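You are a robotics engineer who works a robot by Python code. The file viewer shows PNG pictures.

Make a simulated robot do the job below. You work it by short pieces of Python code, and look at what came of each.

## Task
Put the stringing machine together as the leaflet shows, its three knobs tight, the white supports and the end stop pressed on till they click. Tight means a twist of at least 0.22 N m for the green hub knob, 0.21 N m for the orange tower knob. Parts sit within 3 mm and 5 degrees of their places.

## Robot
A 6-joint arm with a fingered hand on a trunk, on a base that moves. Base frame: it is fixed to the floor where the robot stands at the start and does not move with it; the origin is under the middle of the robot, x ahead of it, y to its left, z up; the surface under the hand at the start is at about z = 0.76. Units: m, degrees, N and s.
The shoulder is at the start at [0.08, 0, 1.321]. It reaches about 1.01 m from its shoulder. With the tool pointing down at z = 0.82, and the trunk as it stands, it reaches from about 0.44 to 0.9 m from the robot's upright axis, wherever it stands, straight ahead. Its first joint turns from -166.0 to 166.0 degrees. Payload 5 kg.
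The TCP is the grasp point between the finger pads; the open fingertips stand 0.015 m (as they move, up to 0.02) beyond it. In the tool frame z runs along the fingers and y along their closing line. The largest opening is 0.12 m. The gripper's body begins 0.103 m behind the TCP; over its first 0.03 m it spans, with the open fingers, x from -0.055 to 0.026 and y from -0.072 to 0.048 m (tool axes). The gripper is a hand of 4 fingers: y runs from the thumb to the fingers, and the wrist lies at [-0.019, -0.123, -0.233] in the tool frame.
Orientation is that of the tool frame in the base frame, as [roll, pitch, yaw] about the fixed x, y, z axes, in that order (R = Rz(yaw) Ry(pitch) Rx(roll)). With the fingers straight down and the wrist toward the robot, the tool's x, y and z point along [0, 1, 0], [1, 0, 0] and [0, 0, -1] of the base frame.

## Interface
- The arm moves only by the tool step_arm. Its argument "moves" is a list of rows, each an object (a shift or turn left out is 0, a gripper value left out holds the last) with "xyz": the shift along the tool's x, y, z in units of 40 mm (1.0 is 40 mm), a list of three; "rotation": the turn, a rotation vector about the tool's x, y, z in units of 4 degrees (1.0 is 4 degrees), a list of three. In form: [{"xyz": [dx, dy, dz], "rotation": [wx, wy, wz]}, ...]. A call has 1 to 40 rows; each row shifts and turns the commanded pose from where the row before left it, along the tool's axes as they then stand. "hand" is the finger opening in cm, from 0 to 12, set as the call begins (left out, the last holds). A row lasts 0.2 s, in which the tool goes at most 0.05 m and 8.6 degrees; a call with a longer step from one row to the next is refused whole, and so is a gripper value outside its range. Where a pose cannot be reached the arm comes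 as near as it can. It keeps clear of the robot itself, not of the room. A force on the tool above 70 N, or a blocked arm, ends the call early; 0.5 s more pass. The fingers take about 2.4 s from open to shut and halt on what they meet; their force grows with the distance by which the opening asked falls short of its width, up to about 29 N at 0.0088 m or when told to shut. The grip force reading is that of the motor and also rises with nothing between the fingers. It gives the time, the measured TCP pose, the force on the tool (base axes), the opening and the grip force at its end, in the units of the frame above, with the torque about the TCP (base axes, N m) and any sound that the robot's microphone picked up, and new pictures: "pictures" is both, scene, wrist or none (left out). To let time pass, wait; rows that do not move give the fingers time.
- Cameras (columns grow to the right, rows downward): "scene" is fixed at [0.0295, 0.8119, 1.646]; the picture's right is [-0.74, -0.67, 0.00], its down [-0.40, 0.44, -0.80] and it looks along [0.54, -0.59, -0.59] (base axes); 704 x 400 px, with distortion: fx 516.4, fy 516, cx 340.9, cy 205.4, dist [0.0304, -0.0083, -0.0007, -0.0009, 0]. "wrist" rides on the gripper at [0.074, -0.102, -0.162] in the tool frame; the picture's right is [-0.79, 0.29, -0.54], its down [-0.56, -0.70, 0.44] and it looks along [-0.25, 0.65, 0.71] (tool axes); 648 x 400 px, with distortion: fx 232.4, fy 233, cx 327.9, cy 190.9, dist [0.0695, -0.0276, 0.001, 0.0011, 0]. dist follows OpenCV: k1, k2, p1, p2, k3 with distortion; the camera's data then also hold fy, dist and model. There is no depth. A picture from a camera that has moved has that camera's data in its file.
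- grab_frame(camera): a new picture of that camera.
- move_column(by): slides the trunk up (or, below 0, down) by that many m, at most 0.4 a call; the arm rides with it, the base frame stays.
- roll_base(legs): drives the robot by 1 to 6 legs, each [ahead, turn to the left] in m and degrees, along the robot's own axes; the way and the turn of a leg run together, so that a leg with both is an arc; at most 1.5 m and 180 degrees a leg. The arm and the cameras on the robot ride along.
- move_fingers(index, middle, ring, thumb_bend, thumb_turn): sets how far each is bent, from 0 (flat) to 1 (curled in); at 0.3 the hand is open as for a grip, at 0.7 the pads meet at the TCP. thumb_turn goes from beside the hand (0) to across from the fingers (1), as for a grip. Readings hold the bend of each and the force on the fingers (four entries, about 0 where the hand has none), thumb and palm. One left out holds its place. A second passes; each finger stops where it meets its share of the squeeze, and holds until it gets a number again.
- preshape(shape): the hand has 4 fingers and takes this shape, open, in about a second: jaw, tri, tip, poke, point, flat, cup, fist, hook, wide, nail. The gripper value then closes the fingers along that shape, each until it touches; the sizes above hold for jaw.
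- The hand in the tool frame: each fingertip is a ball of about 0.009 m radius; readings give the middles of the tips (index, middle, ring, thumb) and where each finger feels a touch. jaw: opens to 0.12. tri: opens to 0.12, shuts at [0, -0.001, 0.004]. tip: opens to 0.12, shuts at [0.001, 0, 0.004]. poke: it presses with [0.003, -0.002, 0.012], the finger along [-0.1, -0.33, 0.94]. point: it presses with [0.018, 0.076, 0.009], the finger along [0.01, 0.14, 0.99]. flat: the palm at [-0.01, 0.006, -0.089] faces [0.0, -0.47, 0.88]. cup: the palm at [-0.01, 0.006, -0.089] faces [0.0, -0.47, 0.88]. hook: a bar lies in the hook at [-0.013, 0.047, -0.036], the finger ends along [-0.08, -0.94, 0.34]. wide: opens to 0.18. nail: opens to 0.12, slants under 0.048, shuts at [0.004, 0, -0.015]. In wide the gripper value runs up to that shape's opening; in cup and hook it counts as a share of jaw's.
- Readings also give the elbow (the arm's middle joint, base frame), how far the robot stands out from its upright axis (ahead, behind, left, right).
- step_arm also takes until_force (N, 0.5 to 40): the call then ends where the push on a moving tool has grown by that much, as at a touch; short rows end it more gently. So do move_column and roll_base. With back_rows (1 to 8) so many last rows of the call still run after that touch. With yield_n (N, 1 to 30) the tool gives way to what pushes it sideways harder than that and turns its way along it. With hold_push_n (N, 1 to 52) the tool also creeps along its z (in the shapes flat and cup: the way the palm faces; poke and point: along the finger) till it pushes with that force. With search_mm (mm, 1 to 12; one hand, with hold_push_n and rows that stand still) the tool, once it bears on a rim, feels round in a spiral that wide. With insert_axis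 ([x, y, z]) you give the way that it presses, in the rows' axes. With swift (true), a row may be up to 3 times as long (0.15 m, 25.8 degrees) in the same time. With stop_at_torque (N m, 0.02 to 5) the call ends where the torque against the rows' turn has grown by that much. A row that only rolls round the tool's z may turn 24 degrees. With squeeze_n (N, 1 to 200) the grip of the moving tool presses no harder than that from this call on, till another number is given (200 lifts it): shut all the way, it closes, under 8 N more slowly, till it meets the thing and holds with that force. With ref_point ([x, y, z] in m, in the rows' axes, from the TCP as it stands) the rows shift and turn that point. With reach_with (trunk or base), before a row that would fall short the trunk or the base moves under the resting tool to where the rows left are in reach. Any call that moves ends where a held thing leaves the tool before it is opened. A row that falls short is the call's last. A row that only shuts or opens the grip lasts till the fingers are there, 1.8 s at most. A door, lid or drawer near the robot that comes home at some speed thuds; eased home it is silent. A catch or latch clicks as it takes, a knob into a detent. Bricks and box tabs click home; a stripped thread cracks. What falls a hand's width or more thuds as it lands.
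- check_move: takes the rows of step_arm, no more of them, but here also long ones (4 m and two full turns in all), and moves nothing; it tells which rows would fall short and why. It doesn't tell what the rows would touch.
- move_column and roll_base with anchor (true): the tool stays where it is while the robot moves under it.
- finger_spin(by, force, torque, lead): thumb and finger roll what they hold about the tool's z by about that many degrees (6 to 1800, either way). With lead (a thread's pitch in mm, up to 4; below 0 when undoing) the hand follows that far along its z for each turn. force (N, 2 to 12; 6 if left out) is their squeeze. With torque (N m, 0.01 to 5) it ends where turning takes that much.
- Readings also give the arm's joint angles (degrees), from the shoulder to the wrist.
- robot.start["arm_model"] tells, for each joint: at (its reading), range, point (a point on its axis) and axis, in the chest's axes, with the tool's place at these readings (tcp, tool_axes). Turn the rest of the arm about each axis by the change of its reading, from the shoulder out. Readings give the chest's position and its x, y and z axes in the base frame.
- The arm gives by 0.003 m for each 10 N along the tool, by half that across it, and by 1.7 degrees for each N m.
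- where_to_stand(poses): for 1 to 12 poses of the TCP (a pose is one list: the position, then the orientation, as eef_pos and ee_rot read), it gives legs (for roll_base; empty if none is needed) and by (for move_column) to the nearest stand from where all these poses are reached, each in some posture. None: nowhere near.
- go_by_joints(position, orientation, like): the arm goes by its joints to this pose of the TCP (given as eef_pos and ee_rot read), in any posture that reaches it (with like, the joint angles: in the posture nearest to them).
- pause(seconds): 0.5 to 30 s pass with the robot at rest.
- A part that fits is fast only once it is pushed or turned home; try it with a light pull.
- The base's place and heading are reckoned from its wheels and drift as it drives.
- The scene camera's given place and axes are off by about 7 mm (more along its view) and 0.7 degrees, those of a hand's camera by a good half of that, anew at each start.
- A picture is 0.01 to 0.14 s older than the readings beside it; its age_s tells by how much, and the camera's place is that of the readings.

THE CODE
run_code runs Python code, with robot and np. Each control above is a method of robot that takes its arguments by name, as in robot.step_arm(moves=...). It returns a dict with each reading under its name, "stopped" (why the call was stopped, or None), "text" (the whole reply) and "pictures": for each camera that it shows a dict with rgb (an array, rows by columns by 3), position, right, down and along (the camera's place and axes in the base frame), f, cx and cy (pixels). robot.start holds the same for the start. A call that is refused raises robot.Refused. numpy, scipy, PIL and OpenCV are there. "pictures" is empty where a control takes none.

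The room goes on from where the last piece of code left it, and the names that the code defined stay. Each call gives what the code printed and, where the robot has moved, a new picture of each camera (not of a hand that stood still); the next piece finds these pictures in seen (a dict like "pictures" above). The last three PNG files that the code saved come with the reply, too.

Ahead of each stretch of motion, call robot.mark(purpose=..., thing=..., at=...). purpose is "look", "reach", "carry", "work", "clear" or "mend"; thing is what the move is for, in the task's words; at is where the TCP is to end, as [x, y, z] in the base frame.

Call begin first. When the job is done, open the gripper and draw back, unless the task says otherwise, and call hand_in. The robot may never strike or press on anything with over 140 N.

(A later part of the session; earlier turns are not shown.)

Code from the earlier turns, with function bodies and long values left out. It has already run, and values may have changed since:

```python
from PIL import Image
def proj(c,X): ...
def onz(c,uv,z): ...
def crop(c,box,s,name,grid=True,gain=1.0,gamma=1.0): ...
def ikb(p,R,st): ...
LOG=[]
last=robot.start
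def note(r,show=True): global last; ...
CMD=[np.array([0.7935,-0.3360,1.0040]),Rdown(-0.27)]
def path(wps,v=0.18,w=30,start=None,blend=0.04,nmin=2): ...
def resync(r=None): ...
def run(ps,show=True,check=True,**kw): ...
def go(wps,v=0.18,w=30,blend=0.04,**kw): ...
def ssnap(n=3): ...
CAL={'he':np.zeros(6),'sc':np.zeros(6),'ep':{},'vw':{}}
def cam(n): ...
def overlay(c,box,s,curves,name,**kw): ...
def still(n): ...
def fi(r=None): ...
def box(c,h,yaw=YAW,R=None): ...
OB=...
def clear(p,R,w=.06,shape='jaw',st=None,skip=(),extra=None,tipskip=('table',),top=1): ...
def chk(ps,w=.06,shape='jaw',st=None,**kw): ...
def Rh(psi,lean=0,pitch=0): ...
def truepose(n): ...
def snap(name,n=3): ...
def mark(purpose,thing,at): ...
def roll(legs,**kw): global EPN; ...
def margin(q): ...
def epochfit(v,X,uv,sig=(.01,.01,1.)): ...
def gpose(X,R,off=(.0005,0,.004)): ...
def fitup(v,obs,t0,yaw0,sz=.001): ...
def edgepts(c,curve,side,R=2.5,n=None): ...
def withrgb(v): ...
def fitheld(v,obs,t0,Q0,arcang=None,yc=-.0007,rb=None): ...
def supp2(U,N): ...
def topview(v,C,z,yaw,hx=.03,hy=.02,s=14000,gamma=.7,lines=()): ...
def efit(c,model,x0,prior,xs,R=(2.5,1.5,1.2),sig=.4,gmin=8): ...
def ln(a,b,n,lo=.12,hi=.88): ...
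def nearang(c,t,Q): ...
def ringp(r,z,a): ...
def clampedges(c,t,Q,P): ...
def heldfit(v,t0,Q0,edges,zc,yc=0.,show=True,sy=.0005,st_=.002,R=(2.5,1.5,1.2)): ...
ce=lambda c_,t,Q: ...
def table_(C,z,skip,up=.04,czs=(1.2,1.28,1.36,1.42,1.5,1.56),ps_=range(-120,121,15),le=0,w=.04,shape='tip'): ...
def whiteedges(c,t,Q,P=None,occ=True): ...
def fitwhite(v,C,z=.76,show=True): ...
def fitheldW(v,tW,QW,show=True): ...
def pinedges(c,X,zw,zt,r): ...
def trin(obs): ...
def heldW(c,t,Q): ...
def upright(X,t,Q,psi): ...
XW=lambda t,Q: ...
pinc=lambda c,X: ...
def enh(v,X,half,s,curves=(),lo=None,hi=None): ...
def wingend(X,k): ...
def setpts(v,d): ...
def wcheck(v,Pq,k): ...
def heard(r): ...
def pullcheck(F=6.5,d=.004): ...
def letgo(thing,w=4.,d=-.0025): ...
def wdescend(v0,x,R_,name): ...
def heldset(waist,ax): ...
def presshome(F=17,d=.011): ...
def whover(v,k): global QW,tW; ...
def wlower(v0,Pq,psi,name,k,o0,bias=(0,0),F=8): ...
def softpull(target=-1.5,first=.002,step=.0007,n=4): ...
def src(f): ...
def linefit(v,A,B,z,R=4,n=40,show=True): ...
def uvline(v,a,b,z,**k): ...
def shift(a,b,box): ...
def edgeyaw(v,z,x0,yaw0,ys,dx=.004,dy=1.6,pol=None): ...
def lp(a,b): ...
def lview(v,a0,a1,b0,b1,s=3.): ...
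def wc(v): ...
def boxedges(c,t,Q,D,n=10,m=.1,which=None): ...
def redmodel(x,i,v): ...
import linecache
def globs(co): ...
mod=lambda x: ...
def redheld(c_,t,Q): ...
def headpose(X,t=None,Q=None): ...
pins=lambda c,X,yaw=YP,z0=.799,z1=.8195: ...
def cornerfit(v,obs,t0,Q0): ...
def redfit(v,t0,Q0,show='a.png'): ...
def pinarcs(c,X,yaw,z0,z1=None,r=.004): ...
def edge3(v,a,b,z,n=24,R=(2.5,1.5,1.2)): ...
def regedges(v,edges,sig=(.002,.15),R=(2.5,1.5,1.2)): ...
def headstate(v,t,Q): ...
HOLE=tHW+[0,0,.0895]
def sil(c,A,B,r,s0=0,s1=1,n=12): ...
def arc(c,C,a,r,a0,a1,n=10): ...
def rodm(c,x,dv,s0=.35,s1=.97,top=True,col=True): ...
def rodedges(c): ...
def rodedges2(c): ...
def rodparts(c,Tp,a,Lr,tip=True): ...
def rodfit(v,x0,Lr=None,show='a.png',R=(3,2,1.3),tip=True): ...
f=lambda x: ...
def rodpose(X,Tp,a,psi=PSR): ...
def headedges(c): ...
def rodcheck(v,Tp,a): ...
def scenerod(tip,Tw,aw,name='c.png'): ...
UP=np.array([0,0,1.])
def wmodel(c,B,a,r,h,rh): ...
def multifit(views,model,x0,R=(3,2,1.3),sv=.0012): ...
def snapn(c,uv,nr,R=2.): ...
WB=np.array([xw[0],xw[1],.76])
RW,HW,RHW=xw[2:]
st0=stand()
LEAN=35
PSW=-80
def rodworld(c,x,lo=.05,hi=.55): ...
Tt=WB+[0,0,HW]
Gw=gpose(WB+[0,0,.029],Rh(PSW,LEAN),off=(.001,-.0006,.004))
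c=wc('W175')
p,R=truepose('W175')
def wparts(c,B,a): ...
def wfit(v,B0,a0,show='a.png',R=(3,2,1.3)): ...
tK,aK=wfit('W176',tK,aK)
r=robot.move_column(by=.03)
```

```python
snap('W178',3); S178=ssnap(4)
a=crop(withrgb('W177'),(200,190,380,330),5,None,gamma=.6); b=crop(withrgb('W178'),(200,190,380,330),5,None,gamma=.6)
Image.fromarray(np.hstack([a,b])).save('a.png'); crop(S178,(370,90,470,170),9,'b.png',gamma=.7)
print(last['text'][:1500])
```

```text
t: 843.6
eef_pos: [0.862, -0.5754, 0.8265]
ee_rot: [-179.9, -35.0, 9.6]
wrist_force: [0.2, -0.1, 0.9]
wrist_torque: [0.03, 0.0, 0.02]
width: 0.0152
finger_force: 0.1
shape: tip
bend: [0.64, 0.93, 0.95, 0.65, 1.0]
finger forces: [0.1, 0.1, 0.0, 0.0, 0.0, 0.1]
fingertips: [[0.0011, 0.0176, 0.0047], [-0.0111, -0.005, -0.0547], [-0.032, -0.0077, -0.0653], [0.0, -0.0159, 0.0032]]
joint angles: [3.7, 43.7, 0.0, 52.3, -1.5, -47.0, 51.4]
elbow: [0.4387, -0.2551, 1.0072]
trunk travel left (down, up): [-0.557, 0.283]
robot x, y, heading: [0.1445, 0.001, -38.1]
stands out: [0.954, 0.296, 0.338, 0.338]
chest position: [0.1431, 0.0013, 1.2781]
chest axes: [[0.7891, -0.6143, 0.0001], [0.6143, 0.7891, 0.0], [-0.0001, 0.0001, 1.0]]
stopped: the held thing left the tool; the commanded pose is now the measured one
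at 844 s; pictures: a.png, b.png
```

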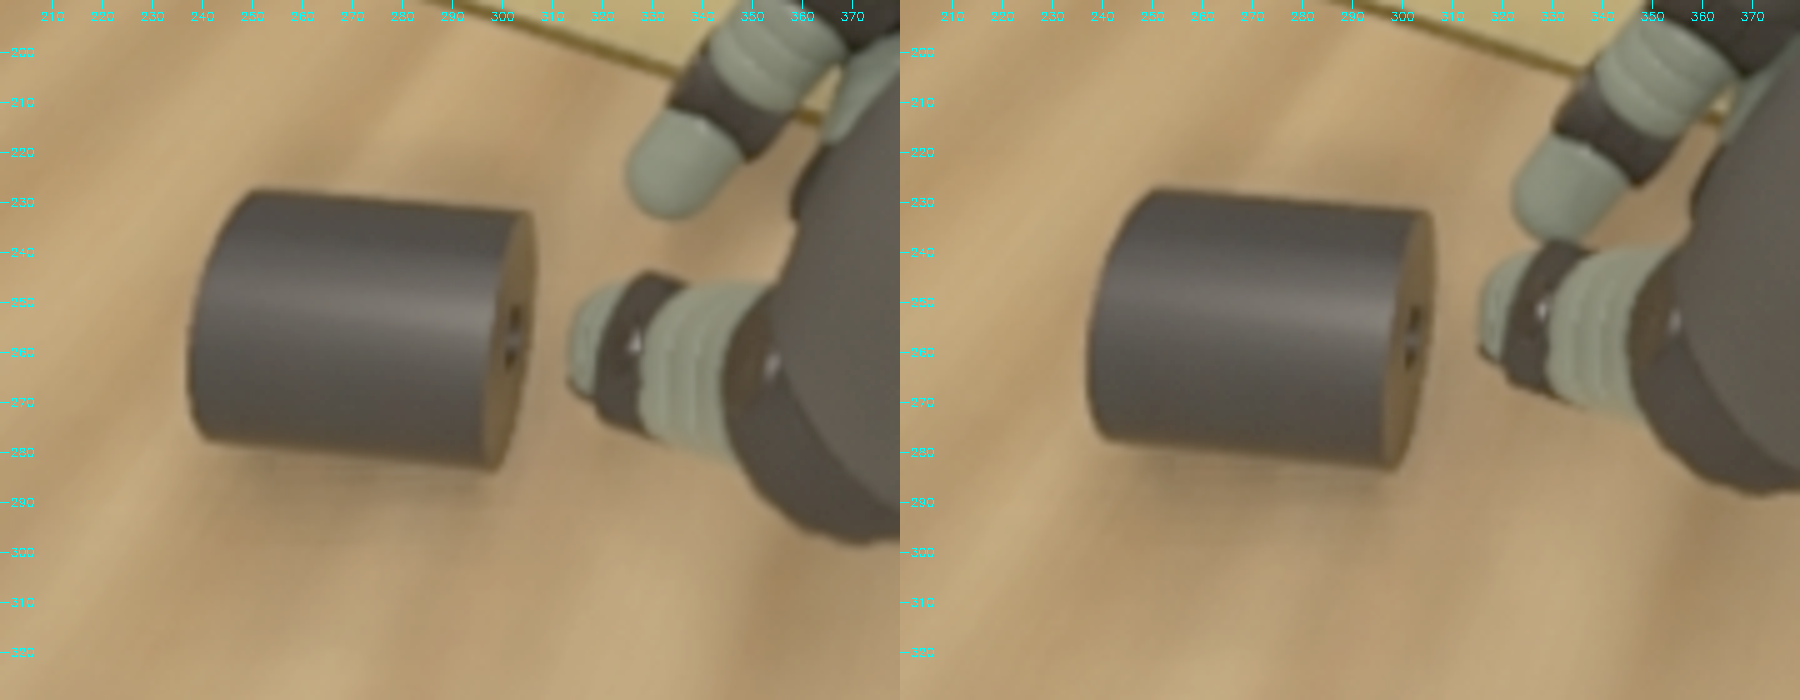

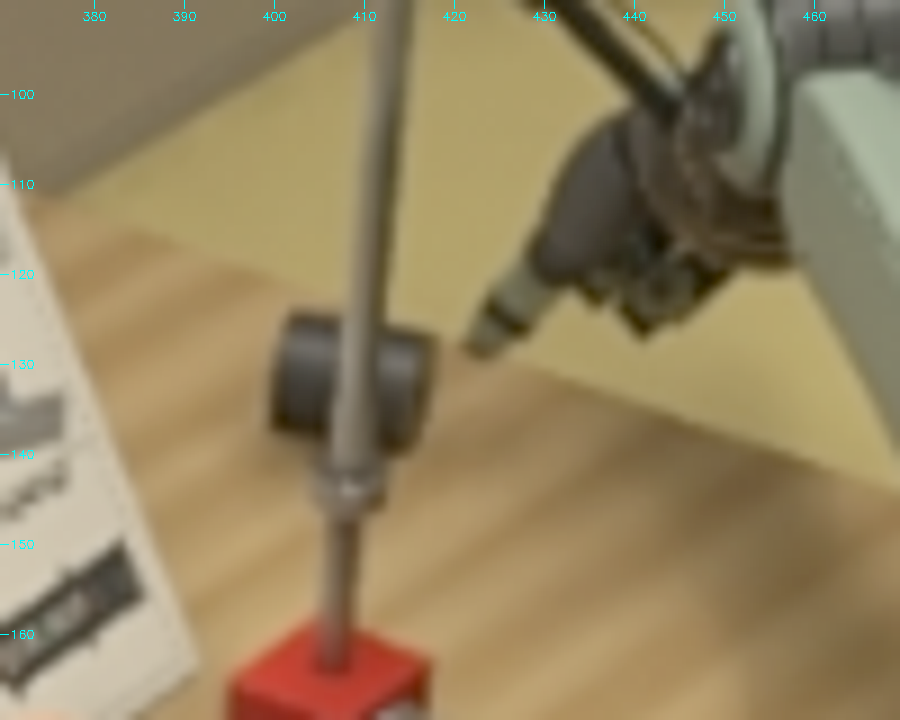

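```python
for r_ in LOG:
    t_=r_['t']
    if (118<t_<148 or 289<t_<302 or 315<t_<326 or 344<t_<349 or 640<t_<651 or 790<t_<802 or 812<t_<816 or 841<t_<845):
        print(round(t_,1),r_.get('shape'),'w',r_['width'],'ff',r_['finger_force'],'Fz',r_.get('mean force',r_['wrist_force'])[2],'z',r_['eef_pos'][2],'rot',r_['ee_rot'],'\n      touch',r_.get('touch'),'\n      tips',[r_['fingertips'][i] for i in (0,1,3)])
```

```text
uch [[0.0107, 0.0261, 0.0052], [-0.0109, 0.0259, 0.0046], None, [0.0, -0.0302, 0.0038]] 
      tips [[0.0108, 0.0323, 0.0051], [-0.0102, 0.032, 0.005], [-0.0006, -0.0365, 0.0032]]
132.6 tri w 0.044 ff 28.8 Fz -14.9 z 0.9076 rot [179.1, -5.8, 89.5] 
      touch [[0.0114, 0.0259, 0.0045], [-0.0115, 0.0263, 0.0054], None, [0.0003, -0.0299, 0.004]] 
      tips [[0.0108, 0.0323, 0.0051], [-0.0102, 0.032, 0.005], [-0.0006, -0.0365, 0.0032]]
137.9 tri w 0.0431 ff 29.1 Fz -15.9 z 0.895 rot [179.1, -5.7, 93.6] 
      touch [[0.0112, 0.0261, 0.005], [-0.0125, 0.0257, 0.0042], None, [-0.0002, -0.0305, 0.004]] 
      tips [[0.0106, 0.0316, 0.0044], [-0.0125, 0.0317, 0.0056], [-0.0006, -0.0365, 0.0032]]
140.1 tri w 0.0431 ff 28.8 Fz -15.6 z 0.8885 rot [178.7, -5.2, 94.2] 
      touch [[0.0113, 0.0256, 0.0047], [-0.0121, 0.0257, 0.0048], None, [0.0004, -0.0299, 0.0044]] 
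      tips [[0.0106, 0.0316, 0.0044], [-0.0125, 0.0317, 0.0056], [-0.0006, -0.0365, 0.0032]]
143.0 tri w 0.0431 ff 28.8 Fz -15.8 z 0.8588 rot [178.7, -5.2, 93.6] 
      touch [[0.0108, 0.0263, 0.0044], [-0.0121, 0.0263, 0.0049], None, [0.0009, -0.0308, 0.0045]] 
      tips [[0.0106, 0.0316, 0.0044], [-0.0125, 0.0317, 0.0056], [-0.0006, -0.0365, 0.0032]]
143.5 tri w 0.0431 ff 29.7 Fz -15.6 z 0.8589 rot [178.7, -5.2, 93.6] 
      touch [[0.0111, 0.0251, 0.0052], [-0.012, 0.0261, 0.0055], None, [0.0003, -0.0302, 0.0038]] 
      tips [[0.0106, 0.0316, 0.0044], [-0.0125, 0.0317, 0.0056], [-0.0006, -0.0365, 0.0032]]
146.4 tri w 0.043 ff 29.0 Fz -11.3 z 0.8421 rot [179.0, -5.1, 93.5] 
      touch [[0.0112, 0.0259, 0.0058], [-0.0115, 0.0263, 0.0049], None, [0.0, -0.0299, 0.0038]] 
      tips [[0.0106, 0.0316, 0.0044], [-0.0125, 0.0317, 0.0056], [-0.0006, -0.0365, 0.0032]]
147.5 tri w 0.0434 ff 29.3 Fz -6.45 z 0.8418 rot [179.1, -5.1, 94.2] 
      touch [[0.0115, 0.0265, 0.0051], [-0.0126, 0.0255, 0.0053], None, [0.0003, -0.0293, 0.0035]] 
      tips [[0.0106, 0.0316, 0.0044], [-0.0125, 0.0317, 0.0056], [-0.0006, -0.0365, 0.0032]]
290.2 tri w 0.0356 ff 16.0 Fz 0.08 z 0.8168 rot [-180.0, 0.0, 59.3] 
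      touch [[0.0109, 0.0205, 0.0048], [-0.0106, 0.0206, 0.0031], None, [-0.0005, -0.0204, 0.0036]] 
      tips [[0.0111, 0.0259, 0.0052], [-0.0104, 0.0261, 0.0029], [-0.0002, -0.0267, 0.0024]]
295.1 tri w 0.0348 ff 15.8 Fz -3.6 z 1.0203 rot [-179.9, -0.3, 93.1] 
      touch [[0.0111, 0.0189, 0.005], [-0.011, 0.0202, 0.0044], None, [0.0001, -0.0205, 0.0028]] 
      tips [[0.0111, 0.0259, 0.0052], [-0.0105, 0.0263, 0.0057], [-0.0001, -0.0273, 0.0026]]
296.2 tri w 0.032 ff 25.5 Fz -4.0 z 1.0096 rot [177.4, -1.2, 93.6] 
      touch [[0.0111, 0.0193, 0.0048], [-0.0122, 0.0188, 0.0038], None, [0.0001, -0.0212, 0.0042]] 
      tips [[0.0111, 0.0248, 0.0051], [-0.0112, 0.0255, 0.0037], [-0.0001, -0.0273, 0.0026]]
301.3 tri w 0.0318 ff 26.0 Fz -0.7 z 0.9053 rot [177.4, -0.9, 93.6] 
      touch [[0.0117, 0.0183, 0.0055], [-0.0102, 0.0184, 0.0032], None, [0.0009, -0.0212, 0.0041]] 
      tips [[0.0116, 0.0244, 0.0054], [-0.0118, 0.0244, 0.0048], [0.0013, -0.0273, 0.0031]]
316.4 tri w 0.0459 ff 26.1 Fz 0.13 z 0.8131 rot [-179.9, 0.1, 103.2] 
      touch [[0.0114, 0.027, 0.0046], [-0.011, 0.0273, 0.0043], None, [-0.0001, -0.0266, 0.0025]] 
      tips [[0.0113, 0.0327, 0.0051], [-0.0106, 0.0325, 0.0042], [0.0001, -0.034, 0.0026]]
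319.7 tri w 0.0456 ff 27.0 Fz -3.0 z 1.052 rot [-179.8, 0.1, 103.2] 
      touch [[0.0107, 0.0272, 0.0045], [-0.0112, 0.0278, 0.0051], None, [-0.0006, -0.0269, 0.0031]] 
      tips [[0.0113, 0.0327, 0.0051], [-0.0103, 0.0337, 0.0056], [0.0001, -0.034, 0.0026]]
325.4 tri w 0.0453 ff 26.2 Fz -4.1 z 1.0225 rot [-179.7, -0.1, -176.7] 
      touch [[0.0105, 0.0273, 0.005], [-0.0117, 0.0271, 0.0047], None, [-0.0001, -0.027, 0.003]] 
      tips [[0.0112, 0.0324, 0.0051], [-0.0103, 0.0337, 0.0056], [0.0001, -0.034, 0.0026]]
345.3 tri w 0.0458 ff 25.6 Fz 2.66 z 0.7745 rot [179.9, 0.1, -4.9] 
      touch [[0.0117, 0.0269, 0.0051], [-0.0113, 0.0269, 0.0052], None, [-0.0005, -0.0287, 0.004]] 
      tips [[0.0105, 0.0327, 0.0043], [-0.0109, 0.0327, 0.0039], [0.0012, -0.0339, 0.0029]]
346.3 tri w 0.0451 ff 23.9 Fz -3.4 z 0.7937 rot [180.0, 0.2, -5.0] 
      touch [[0.0108, 0.0271, 0.0053], [-0.012, 0.0267, 0.0054], None, [0.0005, -0.0266, 0.0029]] 
      tips [[0.0105, 0.0327, 0.0043], [-0.0109, 0.0327, 0.0039], [0.0012, -0.0339, 0.0029]]
348.4 tri w 0.0451 ff 23.7 Fz -2.4 z 0.9184 rot [180.0, 0.1, -5.0] 
      touch [[0.0113, 0.0271, 0.0054], [-0.0103, 0.0272, 0.005], None, [-0.0001, -0.0275, 0.0032]] 
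      tips [[0.0105, 0.0327, 0.0043], [-0.0109, 0.0327, 0.0039], [0.0012, -0.0339, 0.0029]]
641.0 tip w 0.0147 ff 19.9 Fz 0.26 z 0.8369 rot [-180.0, 32.4, 164.3] 
      touch [[0.0016, 0.0077, 0.0039], None, None, [-0.0005, -0.01, 0.0034]] 
      tips [[0.0022, 0.0139, 0.0042], [-0.01, -0.0031, -0.0697], [0.0005, -0.0173, 0.0025]]
644.5 tip w 0.0154 ff 19.5 Fz -0.4 z 0.9762 rot [179.7, 32.8, 92.8] 
      touch [[0.0015, 0.0095, 0.0042], None, None, [0.0008, -0.0088, 0.0033]] 
      tips [[0.0022, 0.0139, 0.0042], [-0.01, -0.0031, -0.0697], [0.0011, -0.0164, 0.0032]]
646.1 tip w 0.0154 ff 20.3 Fz -0.8 z 0.9554 rot [176.9, 33.4, 91.4] 
      touch [[0.0011, 0.0087, 0.0042], None, None, [0.0003, -0.0091, 0.0037]] 
      tips [[0.0022, 0.0139, 0.0042], [-0.01, -0.0031, -0.0697], [0.0011, -0.0164, 0.0032]]
649.0 tip w 0.012 ff 20.3 Fz 1.2 z 0.9272 rot [177.4, 33.6, 92.6] 
      touch [[0.004, 0.0079, 0.0041], None, None, [0.0014, -0.0095, 0.0019]] 
      tips [[0.004, 0.0108, 0.0046], [-0.01, -0.0031, -0.0697], [0.0013, -0.0135, 0.0024]]
650.0 tip w 0.012 ff 20.3 Fz 2.4 z 0.9271 rot [177.3, 33.4, 88.9] 
      touch [[0.0042, 0.0081, 0.004], None, None, [0.0024, -0.0092, 0.0018]] 
      tips [[0.004, 0.0108, 0.0046], [-0.01, -0.0031, -0.0697], [0.0013, -0.0135, 0.0024]]
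791.3 tri w 0.0445 ff 26.1 Fz -0.1 z 0.8305 rot [-179.8, 0.2, 116.9] 
      touch [[0.0106, 0.0271, 0.0052], [-0.0111, 0.0258, 0.0043], None, [-0.0003, -0.0267, 0.0035]] 
      tips [[0.0113, 0.0322, 0.0044], [-0.0107, 0.0318, 0.0032], [0.0009, -0.032, 0.0028]]
795.4 tri w 0.0436 ff 26.1 Fz -4.8 z 0.9076 rot [-179.7, 0.0, 2.6] 
      touch [[0.0119, 0.0247, 0.004], [-0.0122, 0.0261, 0.0042], None, [0.0002, -0.0268, 0.0034]] 
      tips [[0.0111, 0.0316, 0.0054], [-0.0113, 0.0317, 0.004], [0.0009, -0.032, 0.0028]]
795.9 tri w 0.0436 ff 25.5 Fz -5.47 z 0.9075 rot [-179.7, 0.0, 2.6] 
      touch [[0.0106, 0.0252, 0.0039], [-0.012, 0.0259, 0.0042], None, [-0.0006, -0.026, 0.0032]] 
      tips [[0.0111, 0.0316, 0.0054], [-0.0113, 0.0317, 0.004], [0.0009, -0.032, 0.0028]]
798.2 tri w 0.0434 ff 25.5 Fz -5.1 z 0.9097 rot [178.6, 3.6, 2.5] 
      touch [[0.0119, 0.0249, 0.0043], [-0.0116, 0.026, 0.0037], None, [0.0005, -0.0275, 0.0031]] 
      tips [[0.0117, 0.0301, 0.0048], [-0.0115, 0.0308, 0.0033], [0.0009, -0.032, 0.0028]]
801.4 tri w 0.0435 ff 26.2 Fz -3.4 z 0.8812 rot [178.2, 4.2, 2.0] 
      touch [[0.011, 0.0248, 0.0046], [-0.011, 0.0256, 0.004], None, [0.0, -0.0271, 0.0027]] 
      tips [[0.0103, 0.031, 0.005], [-0.0115, 0.0308, 0.0033], [0.0009, -0.032, 0.0028]]
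813.0 tip w 0.0074 ff 22.0 Fz -0.01 z 1.0073 rot [-180.0, 0.2, 64.4] 
      touch [[0.003, 0.0048, 0.0051], None, None, [0.0018, -0.0069, 0.0034]] 
      tips [[0.0021, 0.0111, 0.0052], [-0.0109, -0.0032, -0.0683], [-0.0001, -0.0129, 0.0029]]
815.0 tip w 0.0073 ff 22.3 Fz -1.2 z 1.0672 rot [-179.6, 0.1, 64.5] 
      touch [[0.0026, 0.0053, 0.0046], None, None, [0.0017, -0.006, 0.0028]] 
      tips [[0.0021, 0.0111, 0.0052], [-0.0109, -0.0032, -0.0683], [-0.0001, -0.0129, 0.0029]]
842.2 tip w 0.0425 ff 28.9 Fz -0.06 z 0.7932 rot [-179.9, -35.1, 9.5] 
      touch [[0.0016, 0.0262, 0.0053], None, None, [0.0012, -0.0234, 0.0045]] 
      tips [[-0.0001, 0.0325, 0.0046], [-0.0109, -0.0039, -0.0671], [-0.0003, -0.0296, 0.003]]
843.6 tip w 0.0152 ff 0.1 Fz 0.9 z 0.8265 rot [-179.9, -35.0, 9.6] 
      touch None 
      tips [[0.0011, 0.0176, 0.0047], [-0.0111, -0.005, -0.0547], [0.0, -0.0159, 0.0032]]
at 844 s; pictures: none, as the robot has not moved
```

```python
CAL['vw']['W178']=np.r_[CAL['vw']['W175'][:3]*.7,0,0,0]
c=wc('W178'); e1=onz(c,np.array([302.3,257.3]),.7845); e2=onz(c,np.array([244,252.5]),.7845); print(e1,e2,np.linalg.norm(e2-e1))
def lying(c,x):
    a=np.array([np.cos(x[2]),np.sin(x[2]),0]); C=np.array([x[0],x[1],.76+RW+x[3]]); A,B=C-a*HW/2,C+a*HW/2
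    return sil(c,A,B,RW,.08,.92,10)+[arc(c,A,a,RW,0,345,24),arc(c,B,a,RW,-70,70,10)]
m_=(e1+e2)/2; x,sd,E,m=efit(c,lambda x:lying(c,x),[m_[0],m_[1],np.arctan2(*(e2-e1)[1::-1]),0],lambda x:[x[3]/.002],[.001,.001,.01,.001],R=(4,2.5,1.5,1.2),gmin=6)
print(x.round(4),np.degrees(x[2]),sd.round(4),m); WC=np.array([x[0],x[1],.76+RW]); WAZ=np.degrees(x[2])
overlay(c,(220,210,330,300),9,lying(c,x),'a.png',gamma=.6)
seen_=[]
for r_ in LOG:
    s_=tuple(np.round(r_['robot x, y, heading'],2))
    if not seen_ or np.abs(np.array(s_)-seen_[-1][1]).max()>.5 or np.hypot(*(np.array(s_)-seen_[-1][1])[:2])>.02: seen_.append((round(r_['t']),np.array(s_)))
print([(t_,s_.tolist()) for t_,s_ in seen_]); print(OB['table'],OB['wall']); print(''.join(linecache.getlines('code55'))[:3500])
```

```text
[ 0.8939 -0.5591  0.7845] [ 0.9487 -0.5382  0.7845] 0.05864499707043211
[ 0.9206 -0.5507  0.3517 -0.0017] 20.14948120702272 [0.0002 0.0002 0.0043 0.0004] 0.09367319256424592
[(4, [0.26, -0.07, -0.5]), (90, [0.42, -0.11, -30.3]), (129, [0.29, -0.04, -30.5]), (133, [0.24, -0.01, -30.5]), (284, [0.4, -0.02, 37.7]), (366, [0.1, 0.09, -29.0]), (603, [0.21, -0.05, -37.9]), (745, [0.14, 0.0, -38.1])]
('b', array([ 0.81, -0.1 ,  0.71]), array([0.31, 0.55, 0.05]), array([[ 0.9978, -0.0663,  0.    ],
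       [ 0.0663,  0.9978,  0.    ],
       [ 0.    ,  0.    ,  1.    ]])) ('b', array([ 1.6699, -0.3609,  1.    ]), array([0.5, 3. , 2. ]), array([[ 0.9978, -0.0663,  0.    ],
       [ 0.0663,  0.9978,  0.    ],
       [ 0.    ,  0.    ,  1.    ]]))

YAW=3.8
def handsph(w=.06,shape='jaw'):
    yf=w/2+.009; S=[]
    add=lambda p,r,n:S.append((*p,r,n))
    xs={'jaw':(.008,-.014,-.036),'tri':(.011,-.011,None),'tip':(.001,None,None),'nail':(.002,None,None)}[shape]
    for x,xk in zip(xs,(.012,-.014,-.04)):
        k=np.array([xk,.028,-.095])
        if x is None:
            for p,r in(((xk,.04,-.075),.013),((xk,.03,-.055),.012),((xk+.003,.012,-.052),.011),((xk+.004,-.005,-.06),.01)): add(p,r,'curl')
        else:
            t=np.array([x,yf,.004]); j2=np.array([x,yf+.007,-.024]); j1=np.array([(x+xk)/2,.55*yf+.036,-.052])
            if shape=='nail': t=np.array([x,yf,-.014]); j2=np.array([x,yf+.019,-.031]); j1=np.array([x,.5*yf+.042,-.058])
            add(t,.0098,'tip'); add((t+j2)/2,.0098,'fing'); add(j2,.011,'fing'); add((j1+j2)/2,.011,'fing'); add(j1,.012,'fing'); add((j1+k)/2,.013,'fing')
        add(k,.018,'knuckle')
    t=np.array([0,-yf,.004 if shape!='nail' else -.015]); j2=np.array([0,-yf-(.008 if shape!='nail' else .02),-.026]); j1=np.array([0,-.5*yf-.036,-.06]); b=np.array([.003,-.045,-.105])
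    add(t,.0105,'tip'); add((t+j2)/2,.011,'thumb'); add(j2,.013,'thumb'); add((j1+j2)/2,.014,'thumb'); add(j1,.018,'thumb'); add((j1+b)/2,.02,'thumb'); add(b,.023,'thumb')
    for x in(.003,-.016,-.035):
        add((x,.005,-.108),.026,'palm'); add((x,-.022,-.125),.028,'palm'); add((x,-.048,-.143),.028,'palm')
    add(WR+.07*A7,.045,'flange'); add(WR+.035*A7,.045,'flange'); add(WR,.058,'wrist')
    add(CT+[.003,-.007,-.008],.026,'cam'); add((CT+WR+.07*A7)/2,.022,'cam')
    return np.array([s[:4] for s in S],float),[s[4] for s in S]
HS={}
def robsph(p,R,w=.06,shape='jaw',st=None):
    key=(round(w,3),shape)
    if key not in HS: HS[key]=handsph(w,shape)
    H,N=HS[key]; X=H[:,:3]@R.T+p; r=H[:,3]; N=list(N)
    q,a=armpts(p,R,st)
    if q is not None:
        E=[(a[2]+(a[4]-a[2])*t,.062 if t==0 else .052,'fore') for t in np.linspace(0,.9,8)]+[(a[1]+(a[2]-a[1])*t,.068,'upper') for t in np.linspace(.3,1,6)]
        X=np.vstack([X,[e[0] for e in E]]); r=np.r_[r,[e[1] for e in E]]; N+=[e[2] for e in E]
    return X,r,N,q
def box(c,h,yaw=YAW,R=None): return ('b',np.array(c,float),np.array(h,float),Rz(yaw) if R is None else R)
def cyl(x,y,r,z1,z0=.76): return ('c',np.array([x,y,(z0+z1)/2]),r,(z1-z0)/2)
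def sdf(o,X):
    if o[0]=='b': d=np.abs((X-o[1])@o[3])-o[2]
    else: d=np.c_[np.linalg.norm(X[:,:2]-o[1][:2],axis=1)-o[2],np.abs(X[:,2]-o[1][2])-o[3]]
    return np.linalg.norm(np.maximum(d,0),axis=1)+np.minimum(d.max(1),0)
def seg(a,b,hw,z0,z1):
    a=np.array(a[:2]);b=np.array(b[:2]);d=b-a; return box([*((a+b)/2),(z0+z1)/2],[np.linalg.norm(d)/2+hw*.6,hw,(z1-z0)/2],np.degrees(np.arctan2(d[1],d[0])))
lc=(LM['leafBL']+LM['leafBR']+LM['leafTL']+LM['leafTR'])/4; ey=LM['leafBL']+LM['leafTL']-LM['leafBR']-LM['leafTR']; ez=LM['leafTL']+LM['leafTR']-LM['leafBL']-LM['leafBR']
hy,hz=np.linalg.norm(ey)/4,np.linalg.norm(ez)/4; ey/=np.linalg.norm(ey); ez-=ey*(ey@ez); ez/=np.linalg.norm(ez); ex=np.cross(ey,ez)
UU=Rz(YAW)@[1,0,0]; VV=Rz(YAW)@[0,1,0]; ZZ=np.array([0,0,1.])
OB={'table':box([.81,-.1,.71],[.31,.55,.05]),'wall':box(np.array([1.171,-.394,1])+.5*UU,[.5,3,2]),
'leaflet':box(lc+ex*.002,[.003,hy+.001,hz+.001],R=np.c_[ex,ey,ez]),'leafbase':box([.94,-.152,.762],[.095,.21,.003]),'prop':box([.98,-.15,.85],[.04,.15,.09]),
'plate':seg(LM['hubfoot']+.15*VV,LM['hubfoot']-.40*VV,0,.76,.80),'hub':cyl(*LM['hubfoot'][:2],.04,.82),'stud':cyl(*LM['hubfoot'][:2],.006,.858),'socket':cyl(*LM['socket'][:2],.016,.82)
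at 844 s; pictures: a.png
```

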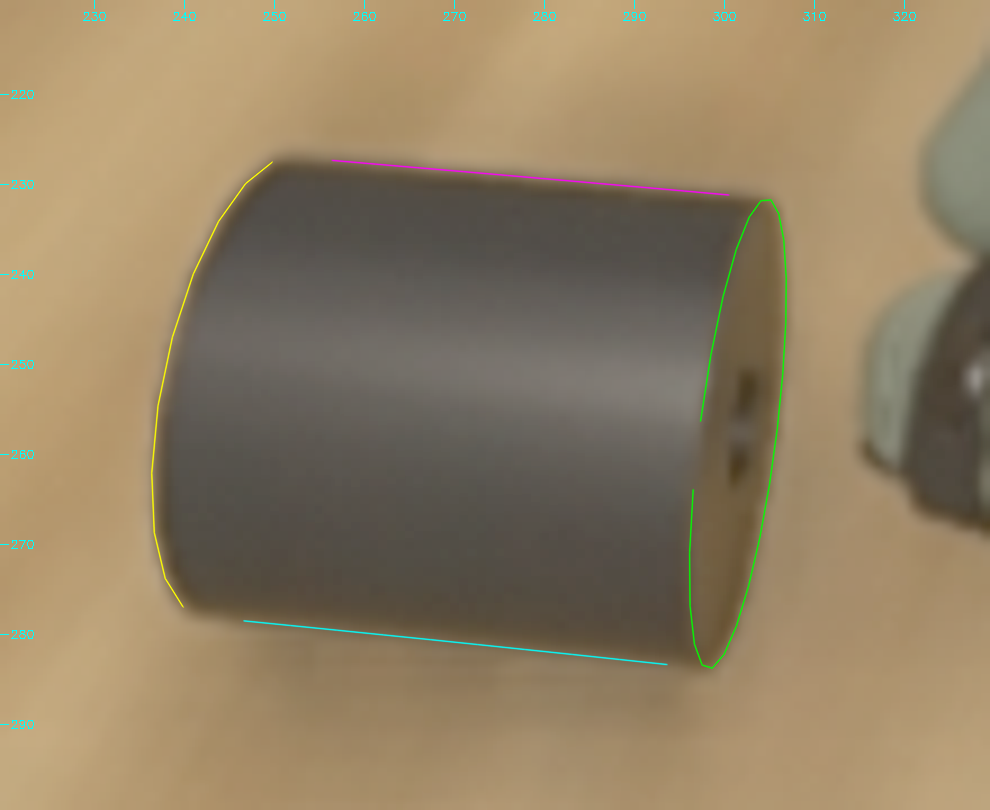

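```python
print(Rh(-70,90).round(2))
a_=np.array([np.cos(np.radians(WAZ)),np.sin(np.radians(WAZ)),0])
OB['weight']=box(WC,[HW/2,RW,RW],WAZ)
hd=np.array([np.cos(np.radians(st0[2])),np.sin(np.radians(st0[2]))])
for d in (0,.05,.08,.12):
    b=np.array(st0[:2])+hd*d; print('ahead',d,b.round(3))
    print('  pick',[(cz,round(margin(ikb(WC,Rh(WAZ-90),(*b,st0[2],cz))))) for cz in (1.1,1.15,1.2,1.25,1.28,1.32)])
    for cz in (1.28,1.4,1.5):
        for z in (1.17,.985):
            print('  put cz',cz,'z',z,[(ps_,round(margin(ikb(np.array([*HOLE[:2],z]),Rh(ps_,90),(*b,st0[2],cz))))) for ps_ in range(-150,-14,15)])
```

```text
[[ 0.    0.34  0.94]
 [ 0.   -0.94  0.34]
 [ 1.    0.   -0.  ]]
ahead 0 [0.143 0.003]
  pick [(1.1, -99), (1.15, -99), (1.2, -99), (1.25, -99), (1.28, -99), (1.32, -99)]
  put cz 1.28 z 1.17 [(-150, 13), (-135, 24), (-120, 16), (-105, 7), (-90, 2), (-75, 2), (-60, 7), (-45, 16), (-30, 27), (-15, 27)]
  put cz 1.28 z 0.985 [(-150, 9), (-135, 12), (-120, 15), (-105, 13), (-90, 6), (-75, 8), (-60, 20), (-45, 34), (-30, 42), (-15, 28)]
  put cz 1.4 z 1.17 [(-150, 10), (-135, 23), (-120, 26), (-105, 18), (-90, 13), (-75, 13), (-60, 18), (-45, 26), (-30, 37), (-15, 27)]
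  put cz 1.4 z 0.985 [(-150, -4), (-135, -7), (-120, -6), (-105, -5), (-90, -5), (-75, 5), (-60, 17), (-45, 31), (-30, 43), (-15, 28)]
  put cz 1.5 z 1.17 [(-150, 4), (-135, 7), (-120, 9), (-105, 11), (-90, 4), (-75, 6), (-60, 18), (-45, 32), (-30, 42), (-15, 28)]
  put cz 1.5 z 0.985 [(-150, 10), (-135, 10), (-120, 8), (-105, 11), (-90, 9), (-75, 1), (-60, 24), (-45, 38), (-30, 42), (-15, 27)]
ahead 0.05 [ 0.183 -0.027]
  pick [(1.1, 32), (1.15, 27), (1.2, 20), (1.25, -99), (1.28, -99), (1.32, -99)]
  put cz 1.28 z 1.17 [(-150, 11), (-135, 21), (-120, 10), (-105, 1), (-90, -5), (-75, -6), (-60, -1), (-45, 7), (-30, 18), (-15, 26)]
  put cz 1.28 z 0.985 [(-150, 5), (-135, 14), (-120, 15), (-105, 3), (-90, -7), (-75, -8), (-60, 5), (-45, 19), (-30, 36), (-15, 26)]
  put cz 1.4 z 1.17 [(-150, 7), (-135, 19), (-120, 20), (-105, 9), (-90, 0), (-75, 0), (-60, 11), (-45, 18), (-30, 28), (-15, 26)]
  put cz 1.4 z 0.985 [(-150, -7), (-135, -6), (-120, -6), (-105, -7), (-90, -9), (-75, -10), (-60, 2), (-45, 16), (-30, 34), (-15, 26)]
  put cz 1.5 z 1.17 [(-150, 5), (-135, 8), (-120, 9), (-105, 2), (-90, -9), (-75, -9), (-60, 2), (-45, 17), (-30, 36), (-15, 26)]
  put cz 1.5 z 0.985 [(-150, 6), (-135, 9), (-120, 7), (-105, 6), (-90, -2), (-75, -8), (-60, 9), (-45, 23), (-30, 41), (-15, 26)]
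ahead 0.08 [ 0.207 -0.046]
  pick [(1.1, 30), (1.15, 35), (1.2, 37), (1.25, 29), (1.28, 23), (1.32, 7)]
  put cz 1.28 z 1.17 [(-150, 9), (-135, 19), (-120, 7), (-105, -2), (-90, -9), (-75, -10), (-60, -6), (-45, 3), (-30, 13), (-15, 25)]
  put cz 1.28 z 0.985 [(-150, 3), (-135, 14), (-120, 11), (-105, -1), (-90, -14), (-75, -17), (-60, -5), (-45, 10), (-30, 29), (-15, 25)]
  put cz 1.4 z 1.17 [(-150, 4), (-135, 16), (-120, 16), (-105, 4), (-90, -7), (-75, -10), (-60, 3), (-45, 14), (-30, 24), (-15, 25)]
  put cz 1.4 z 0.985 [(-150, -8), (-135, -6), (-120, -6), (-105, -8), (-90, -15), (-75, -18), (-60, -7), (-45, 7), (-30, 26), (-15, 25)]
  put cz 1.5 z 1.17 [(-150, 2), (-135, 8), (-120, 8), (-105, -2), (-90, -15), (-75, -19), (-60, -7), (-45, 8), (-30, 27), (-15, 25)]
  put cz 1.5 z 0.985 [(-150, 3), (-135, 8), (-120, 7), (-105, 2), (-90, -8), (-75, -15), (-60, 1), (-45, 14), (-30, 32), (-15, 25)]
ahead 0.12 [ 0.238 -0.07 ]
  pick [(1.1, 23), (1.15, 28), (1.2, 34), (1.25, 41), (1.28, 42), (1.32, 35)]
  put cz 1.28 z 1.17 [(-150, 7), (-135, 15), (-120, 4), (-105, -6), (-90, -13), (-75, -15), (-60, -11), (-45, -3), (-30, 7), (-15, 19)]
  put cz 1.28 z 0.985 [(-150, -1), (-135, 11), (-120, 8), (-105, -4), (-90, -20), (-75, -29), (-60, -18), (-45, -2), (-30, 17), (-15, 24)]
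  put cz 1.4 z 1.17 [(-150, 1), (-135, 12), (-120, 11), (-105, 0), (-90, -15), (-75, -23), (-60, -11), (-45, 6), (-30, 18), (-15, 24)]
  put cz 1.4 z 0.985 [(-150, -7), (-135, -6), (-120, -6), (-105, -7), (-90, -20), (-75, -28), (-60, -18), (-45, -5), (-30, 14), (-15, 24)]
  put cz 1.5 z 1.17 [(-150, -2), (-135, 9), (-120, 6), (-105, -5), (-90, -21), (-75, -30), (-60, -19), (-45, -4), (-30, 15), (-15, 24)]
  put cz 1.5 z 0.985 [(-150, -2), (-135, 8), (-120, 7), (-105, -1), (-90, -13), (-75, -20), (-60, -10), (-45, 3), (-30, 21), (-15, 24)]
at 844 s; pictures: none, as the robot has not moved
```

```python
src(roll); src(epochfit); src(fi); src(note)
st1=(*(np.array(st0[:2])+hd*.08),st0[2],1.278)
PSK=WAZ-90
Gk=(WC-[0,0,-.001]+a_*0,Rh(PSK)); print('pick',clear(*Gk,.07,'tri',st=st1,top=4,tipskip=()))
for cz in (1.278,1.35,1.42):
  for ps_ in (-30,-22,-15):
    for z in (1.17,.985): print(cz,ps_,z,clear(np.array([*HOLE[:2],z]),Rh(ps_,90),.049,'jaw',st=(*st1[:3],cz),skip=('rod','collar','weight'),top=2),ikb(np.array([*HOLE[:2],z]),Rh(ps_,90),(*st1[:3],cz)).round(0))
```

```text
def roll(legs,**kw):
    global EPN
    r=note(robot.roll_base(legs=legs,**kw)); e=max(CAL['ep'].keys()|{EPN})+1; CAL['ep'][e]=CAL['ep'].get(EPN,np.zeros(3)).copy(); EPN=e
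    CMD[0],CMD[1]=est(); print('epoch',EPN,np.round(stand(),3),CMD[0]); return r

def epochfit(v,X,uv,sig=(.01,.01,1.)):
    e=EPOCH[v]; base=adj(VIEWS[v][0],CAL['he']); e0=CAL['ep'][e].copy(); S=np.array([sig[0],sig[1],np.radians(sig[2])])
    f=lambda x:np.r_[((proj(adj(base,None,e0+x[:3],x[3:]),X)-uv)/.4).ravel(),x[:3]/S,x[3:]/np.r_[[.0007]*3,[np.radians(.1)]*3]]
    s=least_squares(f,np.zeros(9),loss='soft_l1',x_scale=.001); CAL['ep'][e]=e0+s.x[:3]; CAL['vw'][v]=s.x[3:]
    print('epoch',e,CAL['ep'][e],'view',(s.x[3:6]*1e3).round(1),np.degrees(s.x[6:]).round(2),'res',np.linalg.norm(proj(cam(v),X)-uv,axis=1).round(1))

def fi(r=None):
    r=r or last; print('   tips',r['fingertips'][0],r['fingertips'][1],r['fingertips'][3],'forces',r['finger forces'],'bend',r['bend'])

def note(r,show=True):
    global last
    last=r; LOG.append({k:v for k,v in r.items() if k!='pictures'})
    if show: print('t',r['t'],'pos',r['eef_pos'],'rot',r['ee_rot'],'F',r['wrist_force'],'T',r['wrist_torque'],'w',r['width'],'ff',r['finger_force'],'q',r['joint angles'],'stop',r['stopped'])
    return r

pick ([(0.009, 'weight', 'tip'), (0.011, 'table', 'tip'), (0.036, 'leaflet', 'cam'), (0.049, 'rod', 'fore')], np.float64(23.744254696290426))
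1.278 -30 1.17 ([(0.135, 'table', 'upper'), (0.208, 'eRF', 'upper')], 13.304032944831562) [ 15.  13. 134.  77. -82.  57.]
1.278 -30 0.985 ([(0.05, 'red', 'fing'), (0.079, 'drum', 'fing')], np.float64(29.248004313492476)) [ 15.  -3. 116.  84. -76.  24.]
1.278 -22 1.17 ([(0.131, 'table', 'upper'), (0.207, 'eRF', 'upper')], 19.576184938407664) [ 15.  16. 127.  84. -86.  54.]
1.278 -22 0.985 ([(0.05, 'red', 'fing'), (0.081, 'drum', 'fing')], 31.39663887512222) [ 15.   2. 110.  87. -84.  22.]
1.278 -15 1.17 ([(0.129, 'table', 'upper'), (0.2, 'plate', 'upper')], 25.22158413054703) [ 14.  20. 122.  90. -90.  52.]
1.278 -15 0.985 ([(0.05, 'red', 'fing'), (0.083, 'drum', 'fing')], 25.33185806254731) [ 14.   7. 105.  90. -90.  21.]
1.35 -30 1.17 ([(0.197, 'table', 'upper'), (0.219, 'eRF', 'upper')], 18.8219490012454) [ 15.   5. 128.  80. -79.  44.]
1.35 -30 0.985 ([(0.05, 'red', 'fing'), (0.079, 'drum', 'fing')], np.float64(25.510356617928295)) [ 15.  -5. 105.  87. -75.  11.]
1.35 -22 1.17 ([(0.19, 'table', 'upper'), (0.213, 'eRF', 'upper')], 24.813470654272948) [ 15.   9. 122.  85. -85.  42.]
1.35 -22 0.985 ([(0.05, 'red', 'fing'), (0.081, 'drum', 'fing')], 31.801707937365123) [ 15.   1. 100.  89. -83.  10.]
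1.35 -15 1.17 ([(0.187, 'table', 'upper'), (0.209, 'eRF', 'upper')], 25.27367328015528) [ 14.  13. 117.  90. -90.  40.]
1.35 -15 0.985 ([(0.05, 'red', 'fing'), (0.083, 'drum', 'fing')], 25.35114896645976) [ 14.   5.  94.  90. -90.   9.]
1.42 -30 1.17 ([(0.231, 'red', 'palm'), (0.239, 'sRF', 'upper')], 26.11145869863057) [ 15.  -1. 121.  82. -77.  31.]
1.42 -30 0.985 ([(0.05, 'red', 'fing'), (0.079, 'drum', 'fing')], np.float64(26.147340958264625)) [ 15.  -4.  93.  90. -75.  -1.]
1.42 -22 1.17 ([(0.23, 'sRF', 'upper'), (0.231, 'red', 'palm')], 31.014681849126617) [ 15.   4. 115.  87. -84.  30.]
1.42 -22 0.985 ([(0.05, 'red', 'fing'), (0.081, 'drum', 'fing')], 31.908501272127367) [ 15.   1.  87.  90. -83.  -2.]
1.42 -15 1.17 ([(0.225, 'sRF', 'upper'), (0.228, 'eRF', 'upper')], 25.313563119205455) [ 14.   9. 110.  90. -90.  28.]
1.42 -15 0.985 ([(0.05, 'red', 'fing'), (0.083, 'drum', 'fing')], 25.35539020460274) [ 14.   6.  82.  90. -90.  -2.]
at 844 s; pictures: none, as the robot has not moved
```

```python
CMD[0],CMD[1]=truepose('W178')
pre=np.r_[WC[:2]-hd*.08,.858]
ps=path([(CMD[0]+[-.003,.012,.022],Rh(-78,27)),(pre,Rh(PSK))],v=.12,w=30,blend=.02); chk(ps,.09,'tip',tipskip=())
for d in (.02,.04,.06,.08): print(clear(pre+np.r_[hd*d,0],Rh(PSK),.11,'tri',st=(*(np.array(st0[:2])+hd*d),st0[2],1.278),top=3))
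```

```text
rows 9 min joint margin 36 at 8 [(0.029, 'weight', 'tip', 0), (0.039, 'rod', 'fore', 8), (0.053, 'table', 'tip', 0), (0.071, 'leaflet', 'cam', 8)]
([(0.035, 'weight', 'tip'), (0.042, 'rod', 'fore'), (0.06, 'leaflet', 'cam')], np.float64(36.2565410607279))
([(0.036, 'weight', 'tip'), (0.044, 'rod', 'fore'), (0.052, 'leaflet', 'cam')], np.float64(36.2565410607279))
([(0.041, 'weight', 'tip'), (0.046, 'rod', 'fore'), (0.049, 'leaflet', 'cam')], np.float64(36.2565410607279))
([(0.049, 'leaflet', 'cam'), (0.049, 'rod', 'fore'), (0.049, 'weight', 'tip')], np.float64(36.2565410607279))
at 844 s; pictures: none, as the robot has not moved
```

```python
mark('mend','black weight',WC)
r=run(ps,hand=9)
r=roll([[.08,0]])
r=robot.preshape(shape='tri'); note(r); fi(); snap('W179',4)
c=wc('W179'); xl=np.r_[WC[:2],np.radians(WAZ),0]
overlay(c,(240,190,400,330),7,lying(c,xl),'a.png',gamma=.6);
```

```text
t 846.5 pos [0.8523, -0.5086, 0.861] rot [179.8, 0.1, 19.6] F [-0.7, -0.2, -0.2] T [-0.04, 0.03, 0.01] w 0.0886 ff 0.0 q [-7.0, 51.8, 0.0, 50.8, -23.7, -73.8, 40.2] stop None
{"joints allow a turn about the tool's z of": [20.0, -80.0]}
   meas-cmd mm [-1.4  1.1  3. ] deg [-0.22  0.03 -0.05]
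t 847.7 pos [0.9132, -0.5574, 0.8623] rot [179.8, -0.1, 19.6] F [-0.3, 0.4, -0.2] T [0.01, -0.03, -0.01] w 0.0886 ff 0.0 q [-6.9, 51.8, 0.0, 51.1, -23.5, -73.9, 40.1] stop None
epoch 9 [  0.204  -0.043 -37.498   1.277] [ 0.9163 -0.549   0.8622]
t 848.6 pos [0.9137, -0.5567, 0.8606] rot [179.8, 0.0, 19.6] F [0.1, 0.1, 0.3] T [0.0, 0.02, 0.04] w 0.1128 ff 0.0 q [-6.9, 51.8, 0.0, 51.1, -23.5, -73.9, 40.1] stop None
   tips [0.0099, 0.0627, 0.0055] [-0.012, 0.065, 0.006] [-0.0004, -0.0704, 0.0014] forces [0.0, 0.0, 0.0, 0.0, 0.1, 0.0] bend [0.32, 0.33, 0.95, 0.34, 0.98]
at 849 s; pictures: scene, wrist, a.png
```

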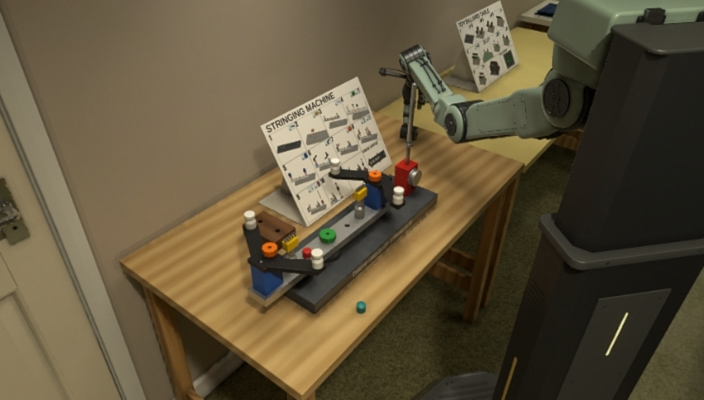

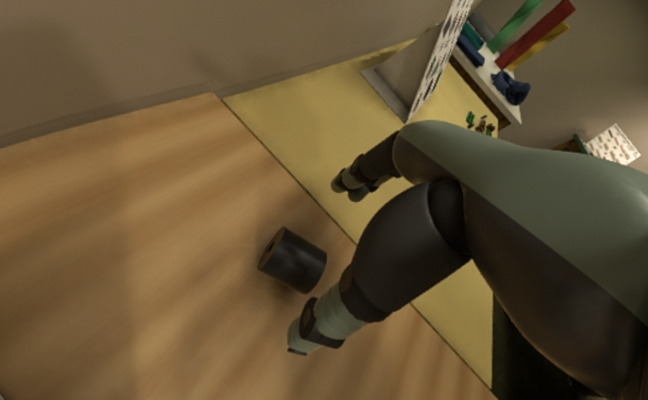

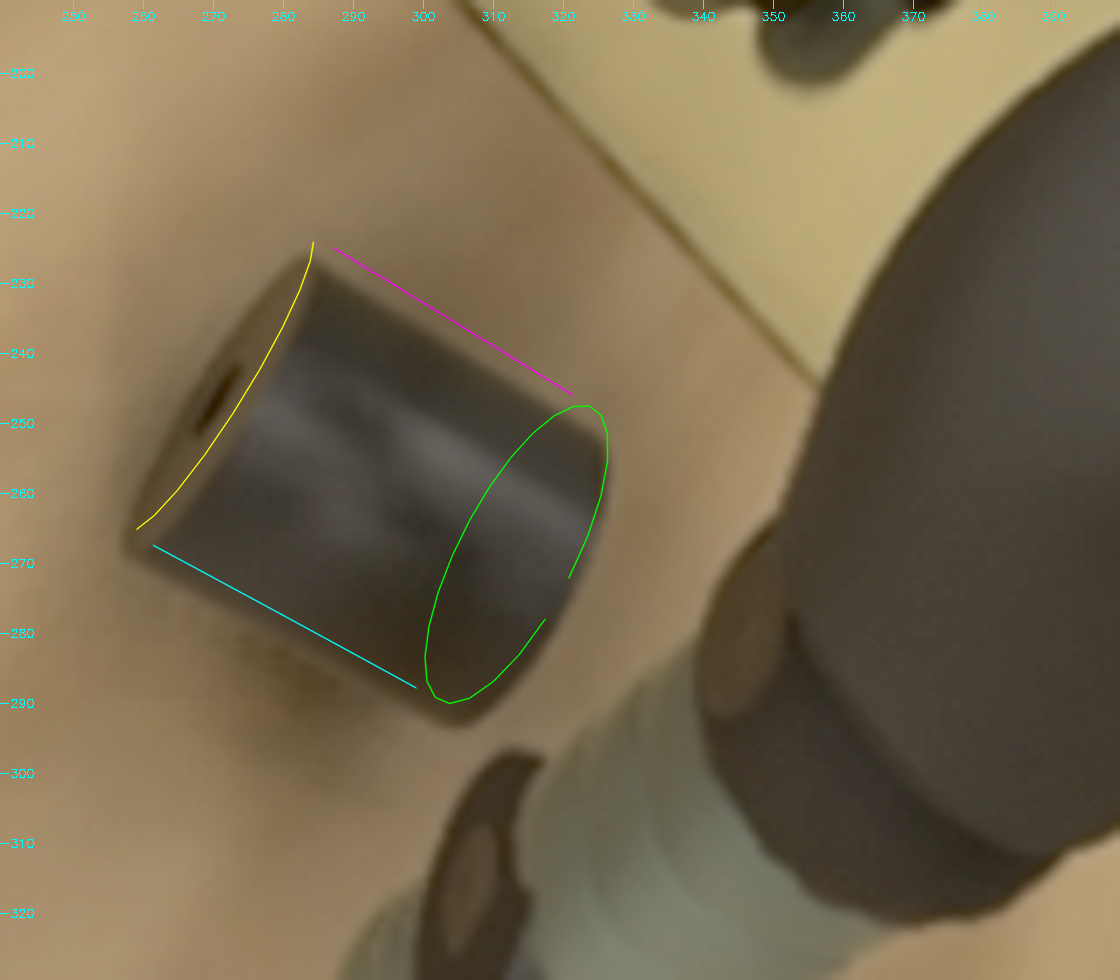

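```python
RW,HW,RHW=.0248,.0552,.0064
def lying2(c,C,a):
    A,B=C-a*HW/2,C+a*HW/2
    return sil(c,A,B,RW,.08,.92,10)+[arc(c,B,a,RW,0,345,24),arc(c,A,a,RW,-70,70,10)]
az=lambda t:np.array([np.cos(t),np.sin(t),0])
c=wc('W179'); x,sd,E,m=efit(c,lambda x:lying2(c,np.array([x[0],x[1],.785+x[3]]),az(x[2])),[WC[0]-.001,WC[1]+.004,np.radians(WAZ),0],lambda x:[x[3]/.002],[.001,.001,.01,.001],R=(4,2.5,1.5,1.2),gmin=6)
print(x.round(4),np.degrees(x[2]),sd.round(4),m); WC2=np.array([x[0],x[1],.785+x[3]]); WAZ2=np.degrees(x[2]); overlay(c,(245,215,345,305),9,lying2(c,WC2,az(x[2])),'b.png',gamma=.6)
CMD[0],CMD[1]=truepose('W179')
Gk=gpose(WC2,Rh(WAZ2-90),off=(.003,-.0005,.001)); print(Gk[0],Gk[0]-CMD[0],clear(*Gk,.07,'tri',top=3,tipskip=(),skip=('weight',)))
r=go([Gk],v=.07,hand=7); fi(); snap('W180',4)
def lyfit(v,C0,a0,parts=None,show='a.png',R=(3,2,1.3),yc=None):
    "weight in the tool frame, axis near tool x"
    c_=withrgb(v); un=lambda x:(C0+x[:3],(a0+[0,x[3],x[4]])/np.linalg.norm(a0+[0,x[3],x[4]])); parts=parts or lying2
    pr=lambda x:np.r_[x[:3]/.004,x[3:]/.08,0 if yc is None else (C0[1]+x[1]-yc)/.0008]
    x,sd,E,m=efit(c_,lambda x:parts(c_,*un(x)),np.zeros(5),pr,[.001]*3+[.01]*2,R=R,gmin=5); C,a=un(x)
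    print(v,'centre',C.round(4),'axis',a.round(4),'sd',(sd[:3]*1e3).round(1),np.degrees(sd[3:]).round(1),'med %.2f'%m)
    if show: overlay(c_,(270,180,390,310),8,parts(c_,C,a),show,gamma=.5)
    return C,a
p,R=truepose('W180'); CK,aK=lyfit('W180',R.T@(WC2-p),R.T@az(np.radians(WAZ2)))
```

```text
[ 0.9174 -0.5502  0.3541 -0.0044] 20.29064150354003 [0.0001 0.0003 0.0048 0.0006] 0.17035216359905447
[ 0.9148 -0.5517  0.7816] [-0.0011 -0.003  -0.0784] ([(0.007, 'table', 'tip'), (0.037, 'leaflet', 'cam'), (0.052, 'rod', 'fore')], np.float64(24.02553306294641))
t 852.7 pos [0.913, -0.5596, 0.7821] rot [179.9, 0.0, 19.6] F [0.0, 0.4, -0.3] T [0.01, 0.03, -0.02] w 0.0692 ff 0.1 q [-6.7, 51.9, 0.0, 37.8, -25.6, -61.8, 45.8] stop None
{"joints allow a turn about the tool's z of": [10.0, -60.0]}
   meas-cmd mm [2.  0.2 0.5] deg [-0.09 -0.03 -0.19]
   tips [0.0108, 0.0433, 0.0044] [-0.0108, 0.0444, 0.0043] [0.0002, -0.0451, 0.0033] forces [0.1, 0.0, 0.0, 0.1, 0.1, 0.0] bend [0.46, 0.47, 0.95, 0.47, 1.0]
W180 centre [ 0.0037 -0.0007 -0.0006] axis [ 0.9999  0.0027 -0.0102] sd [0.2 0.4 0.5] [0.2 0.2] med 0.17
at 853 s; pictures: scene, wrist, b.png, a.png
```

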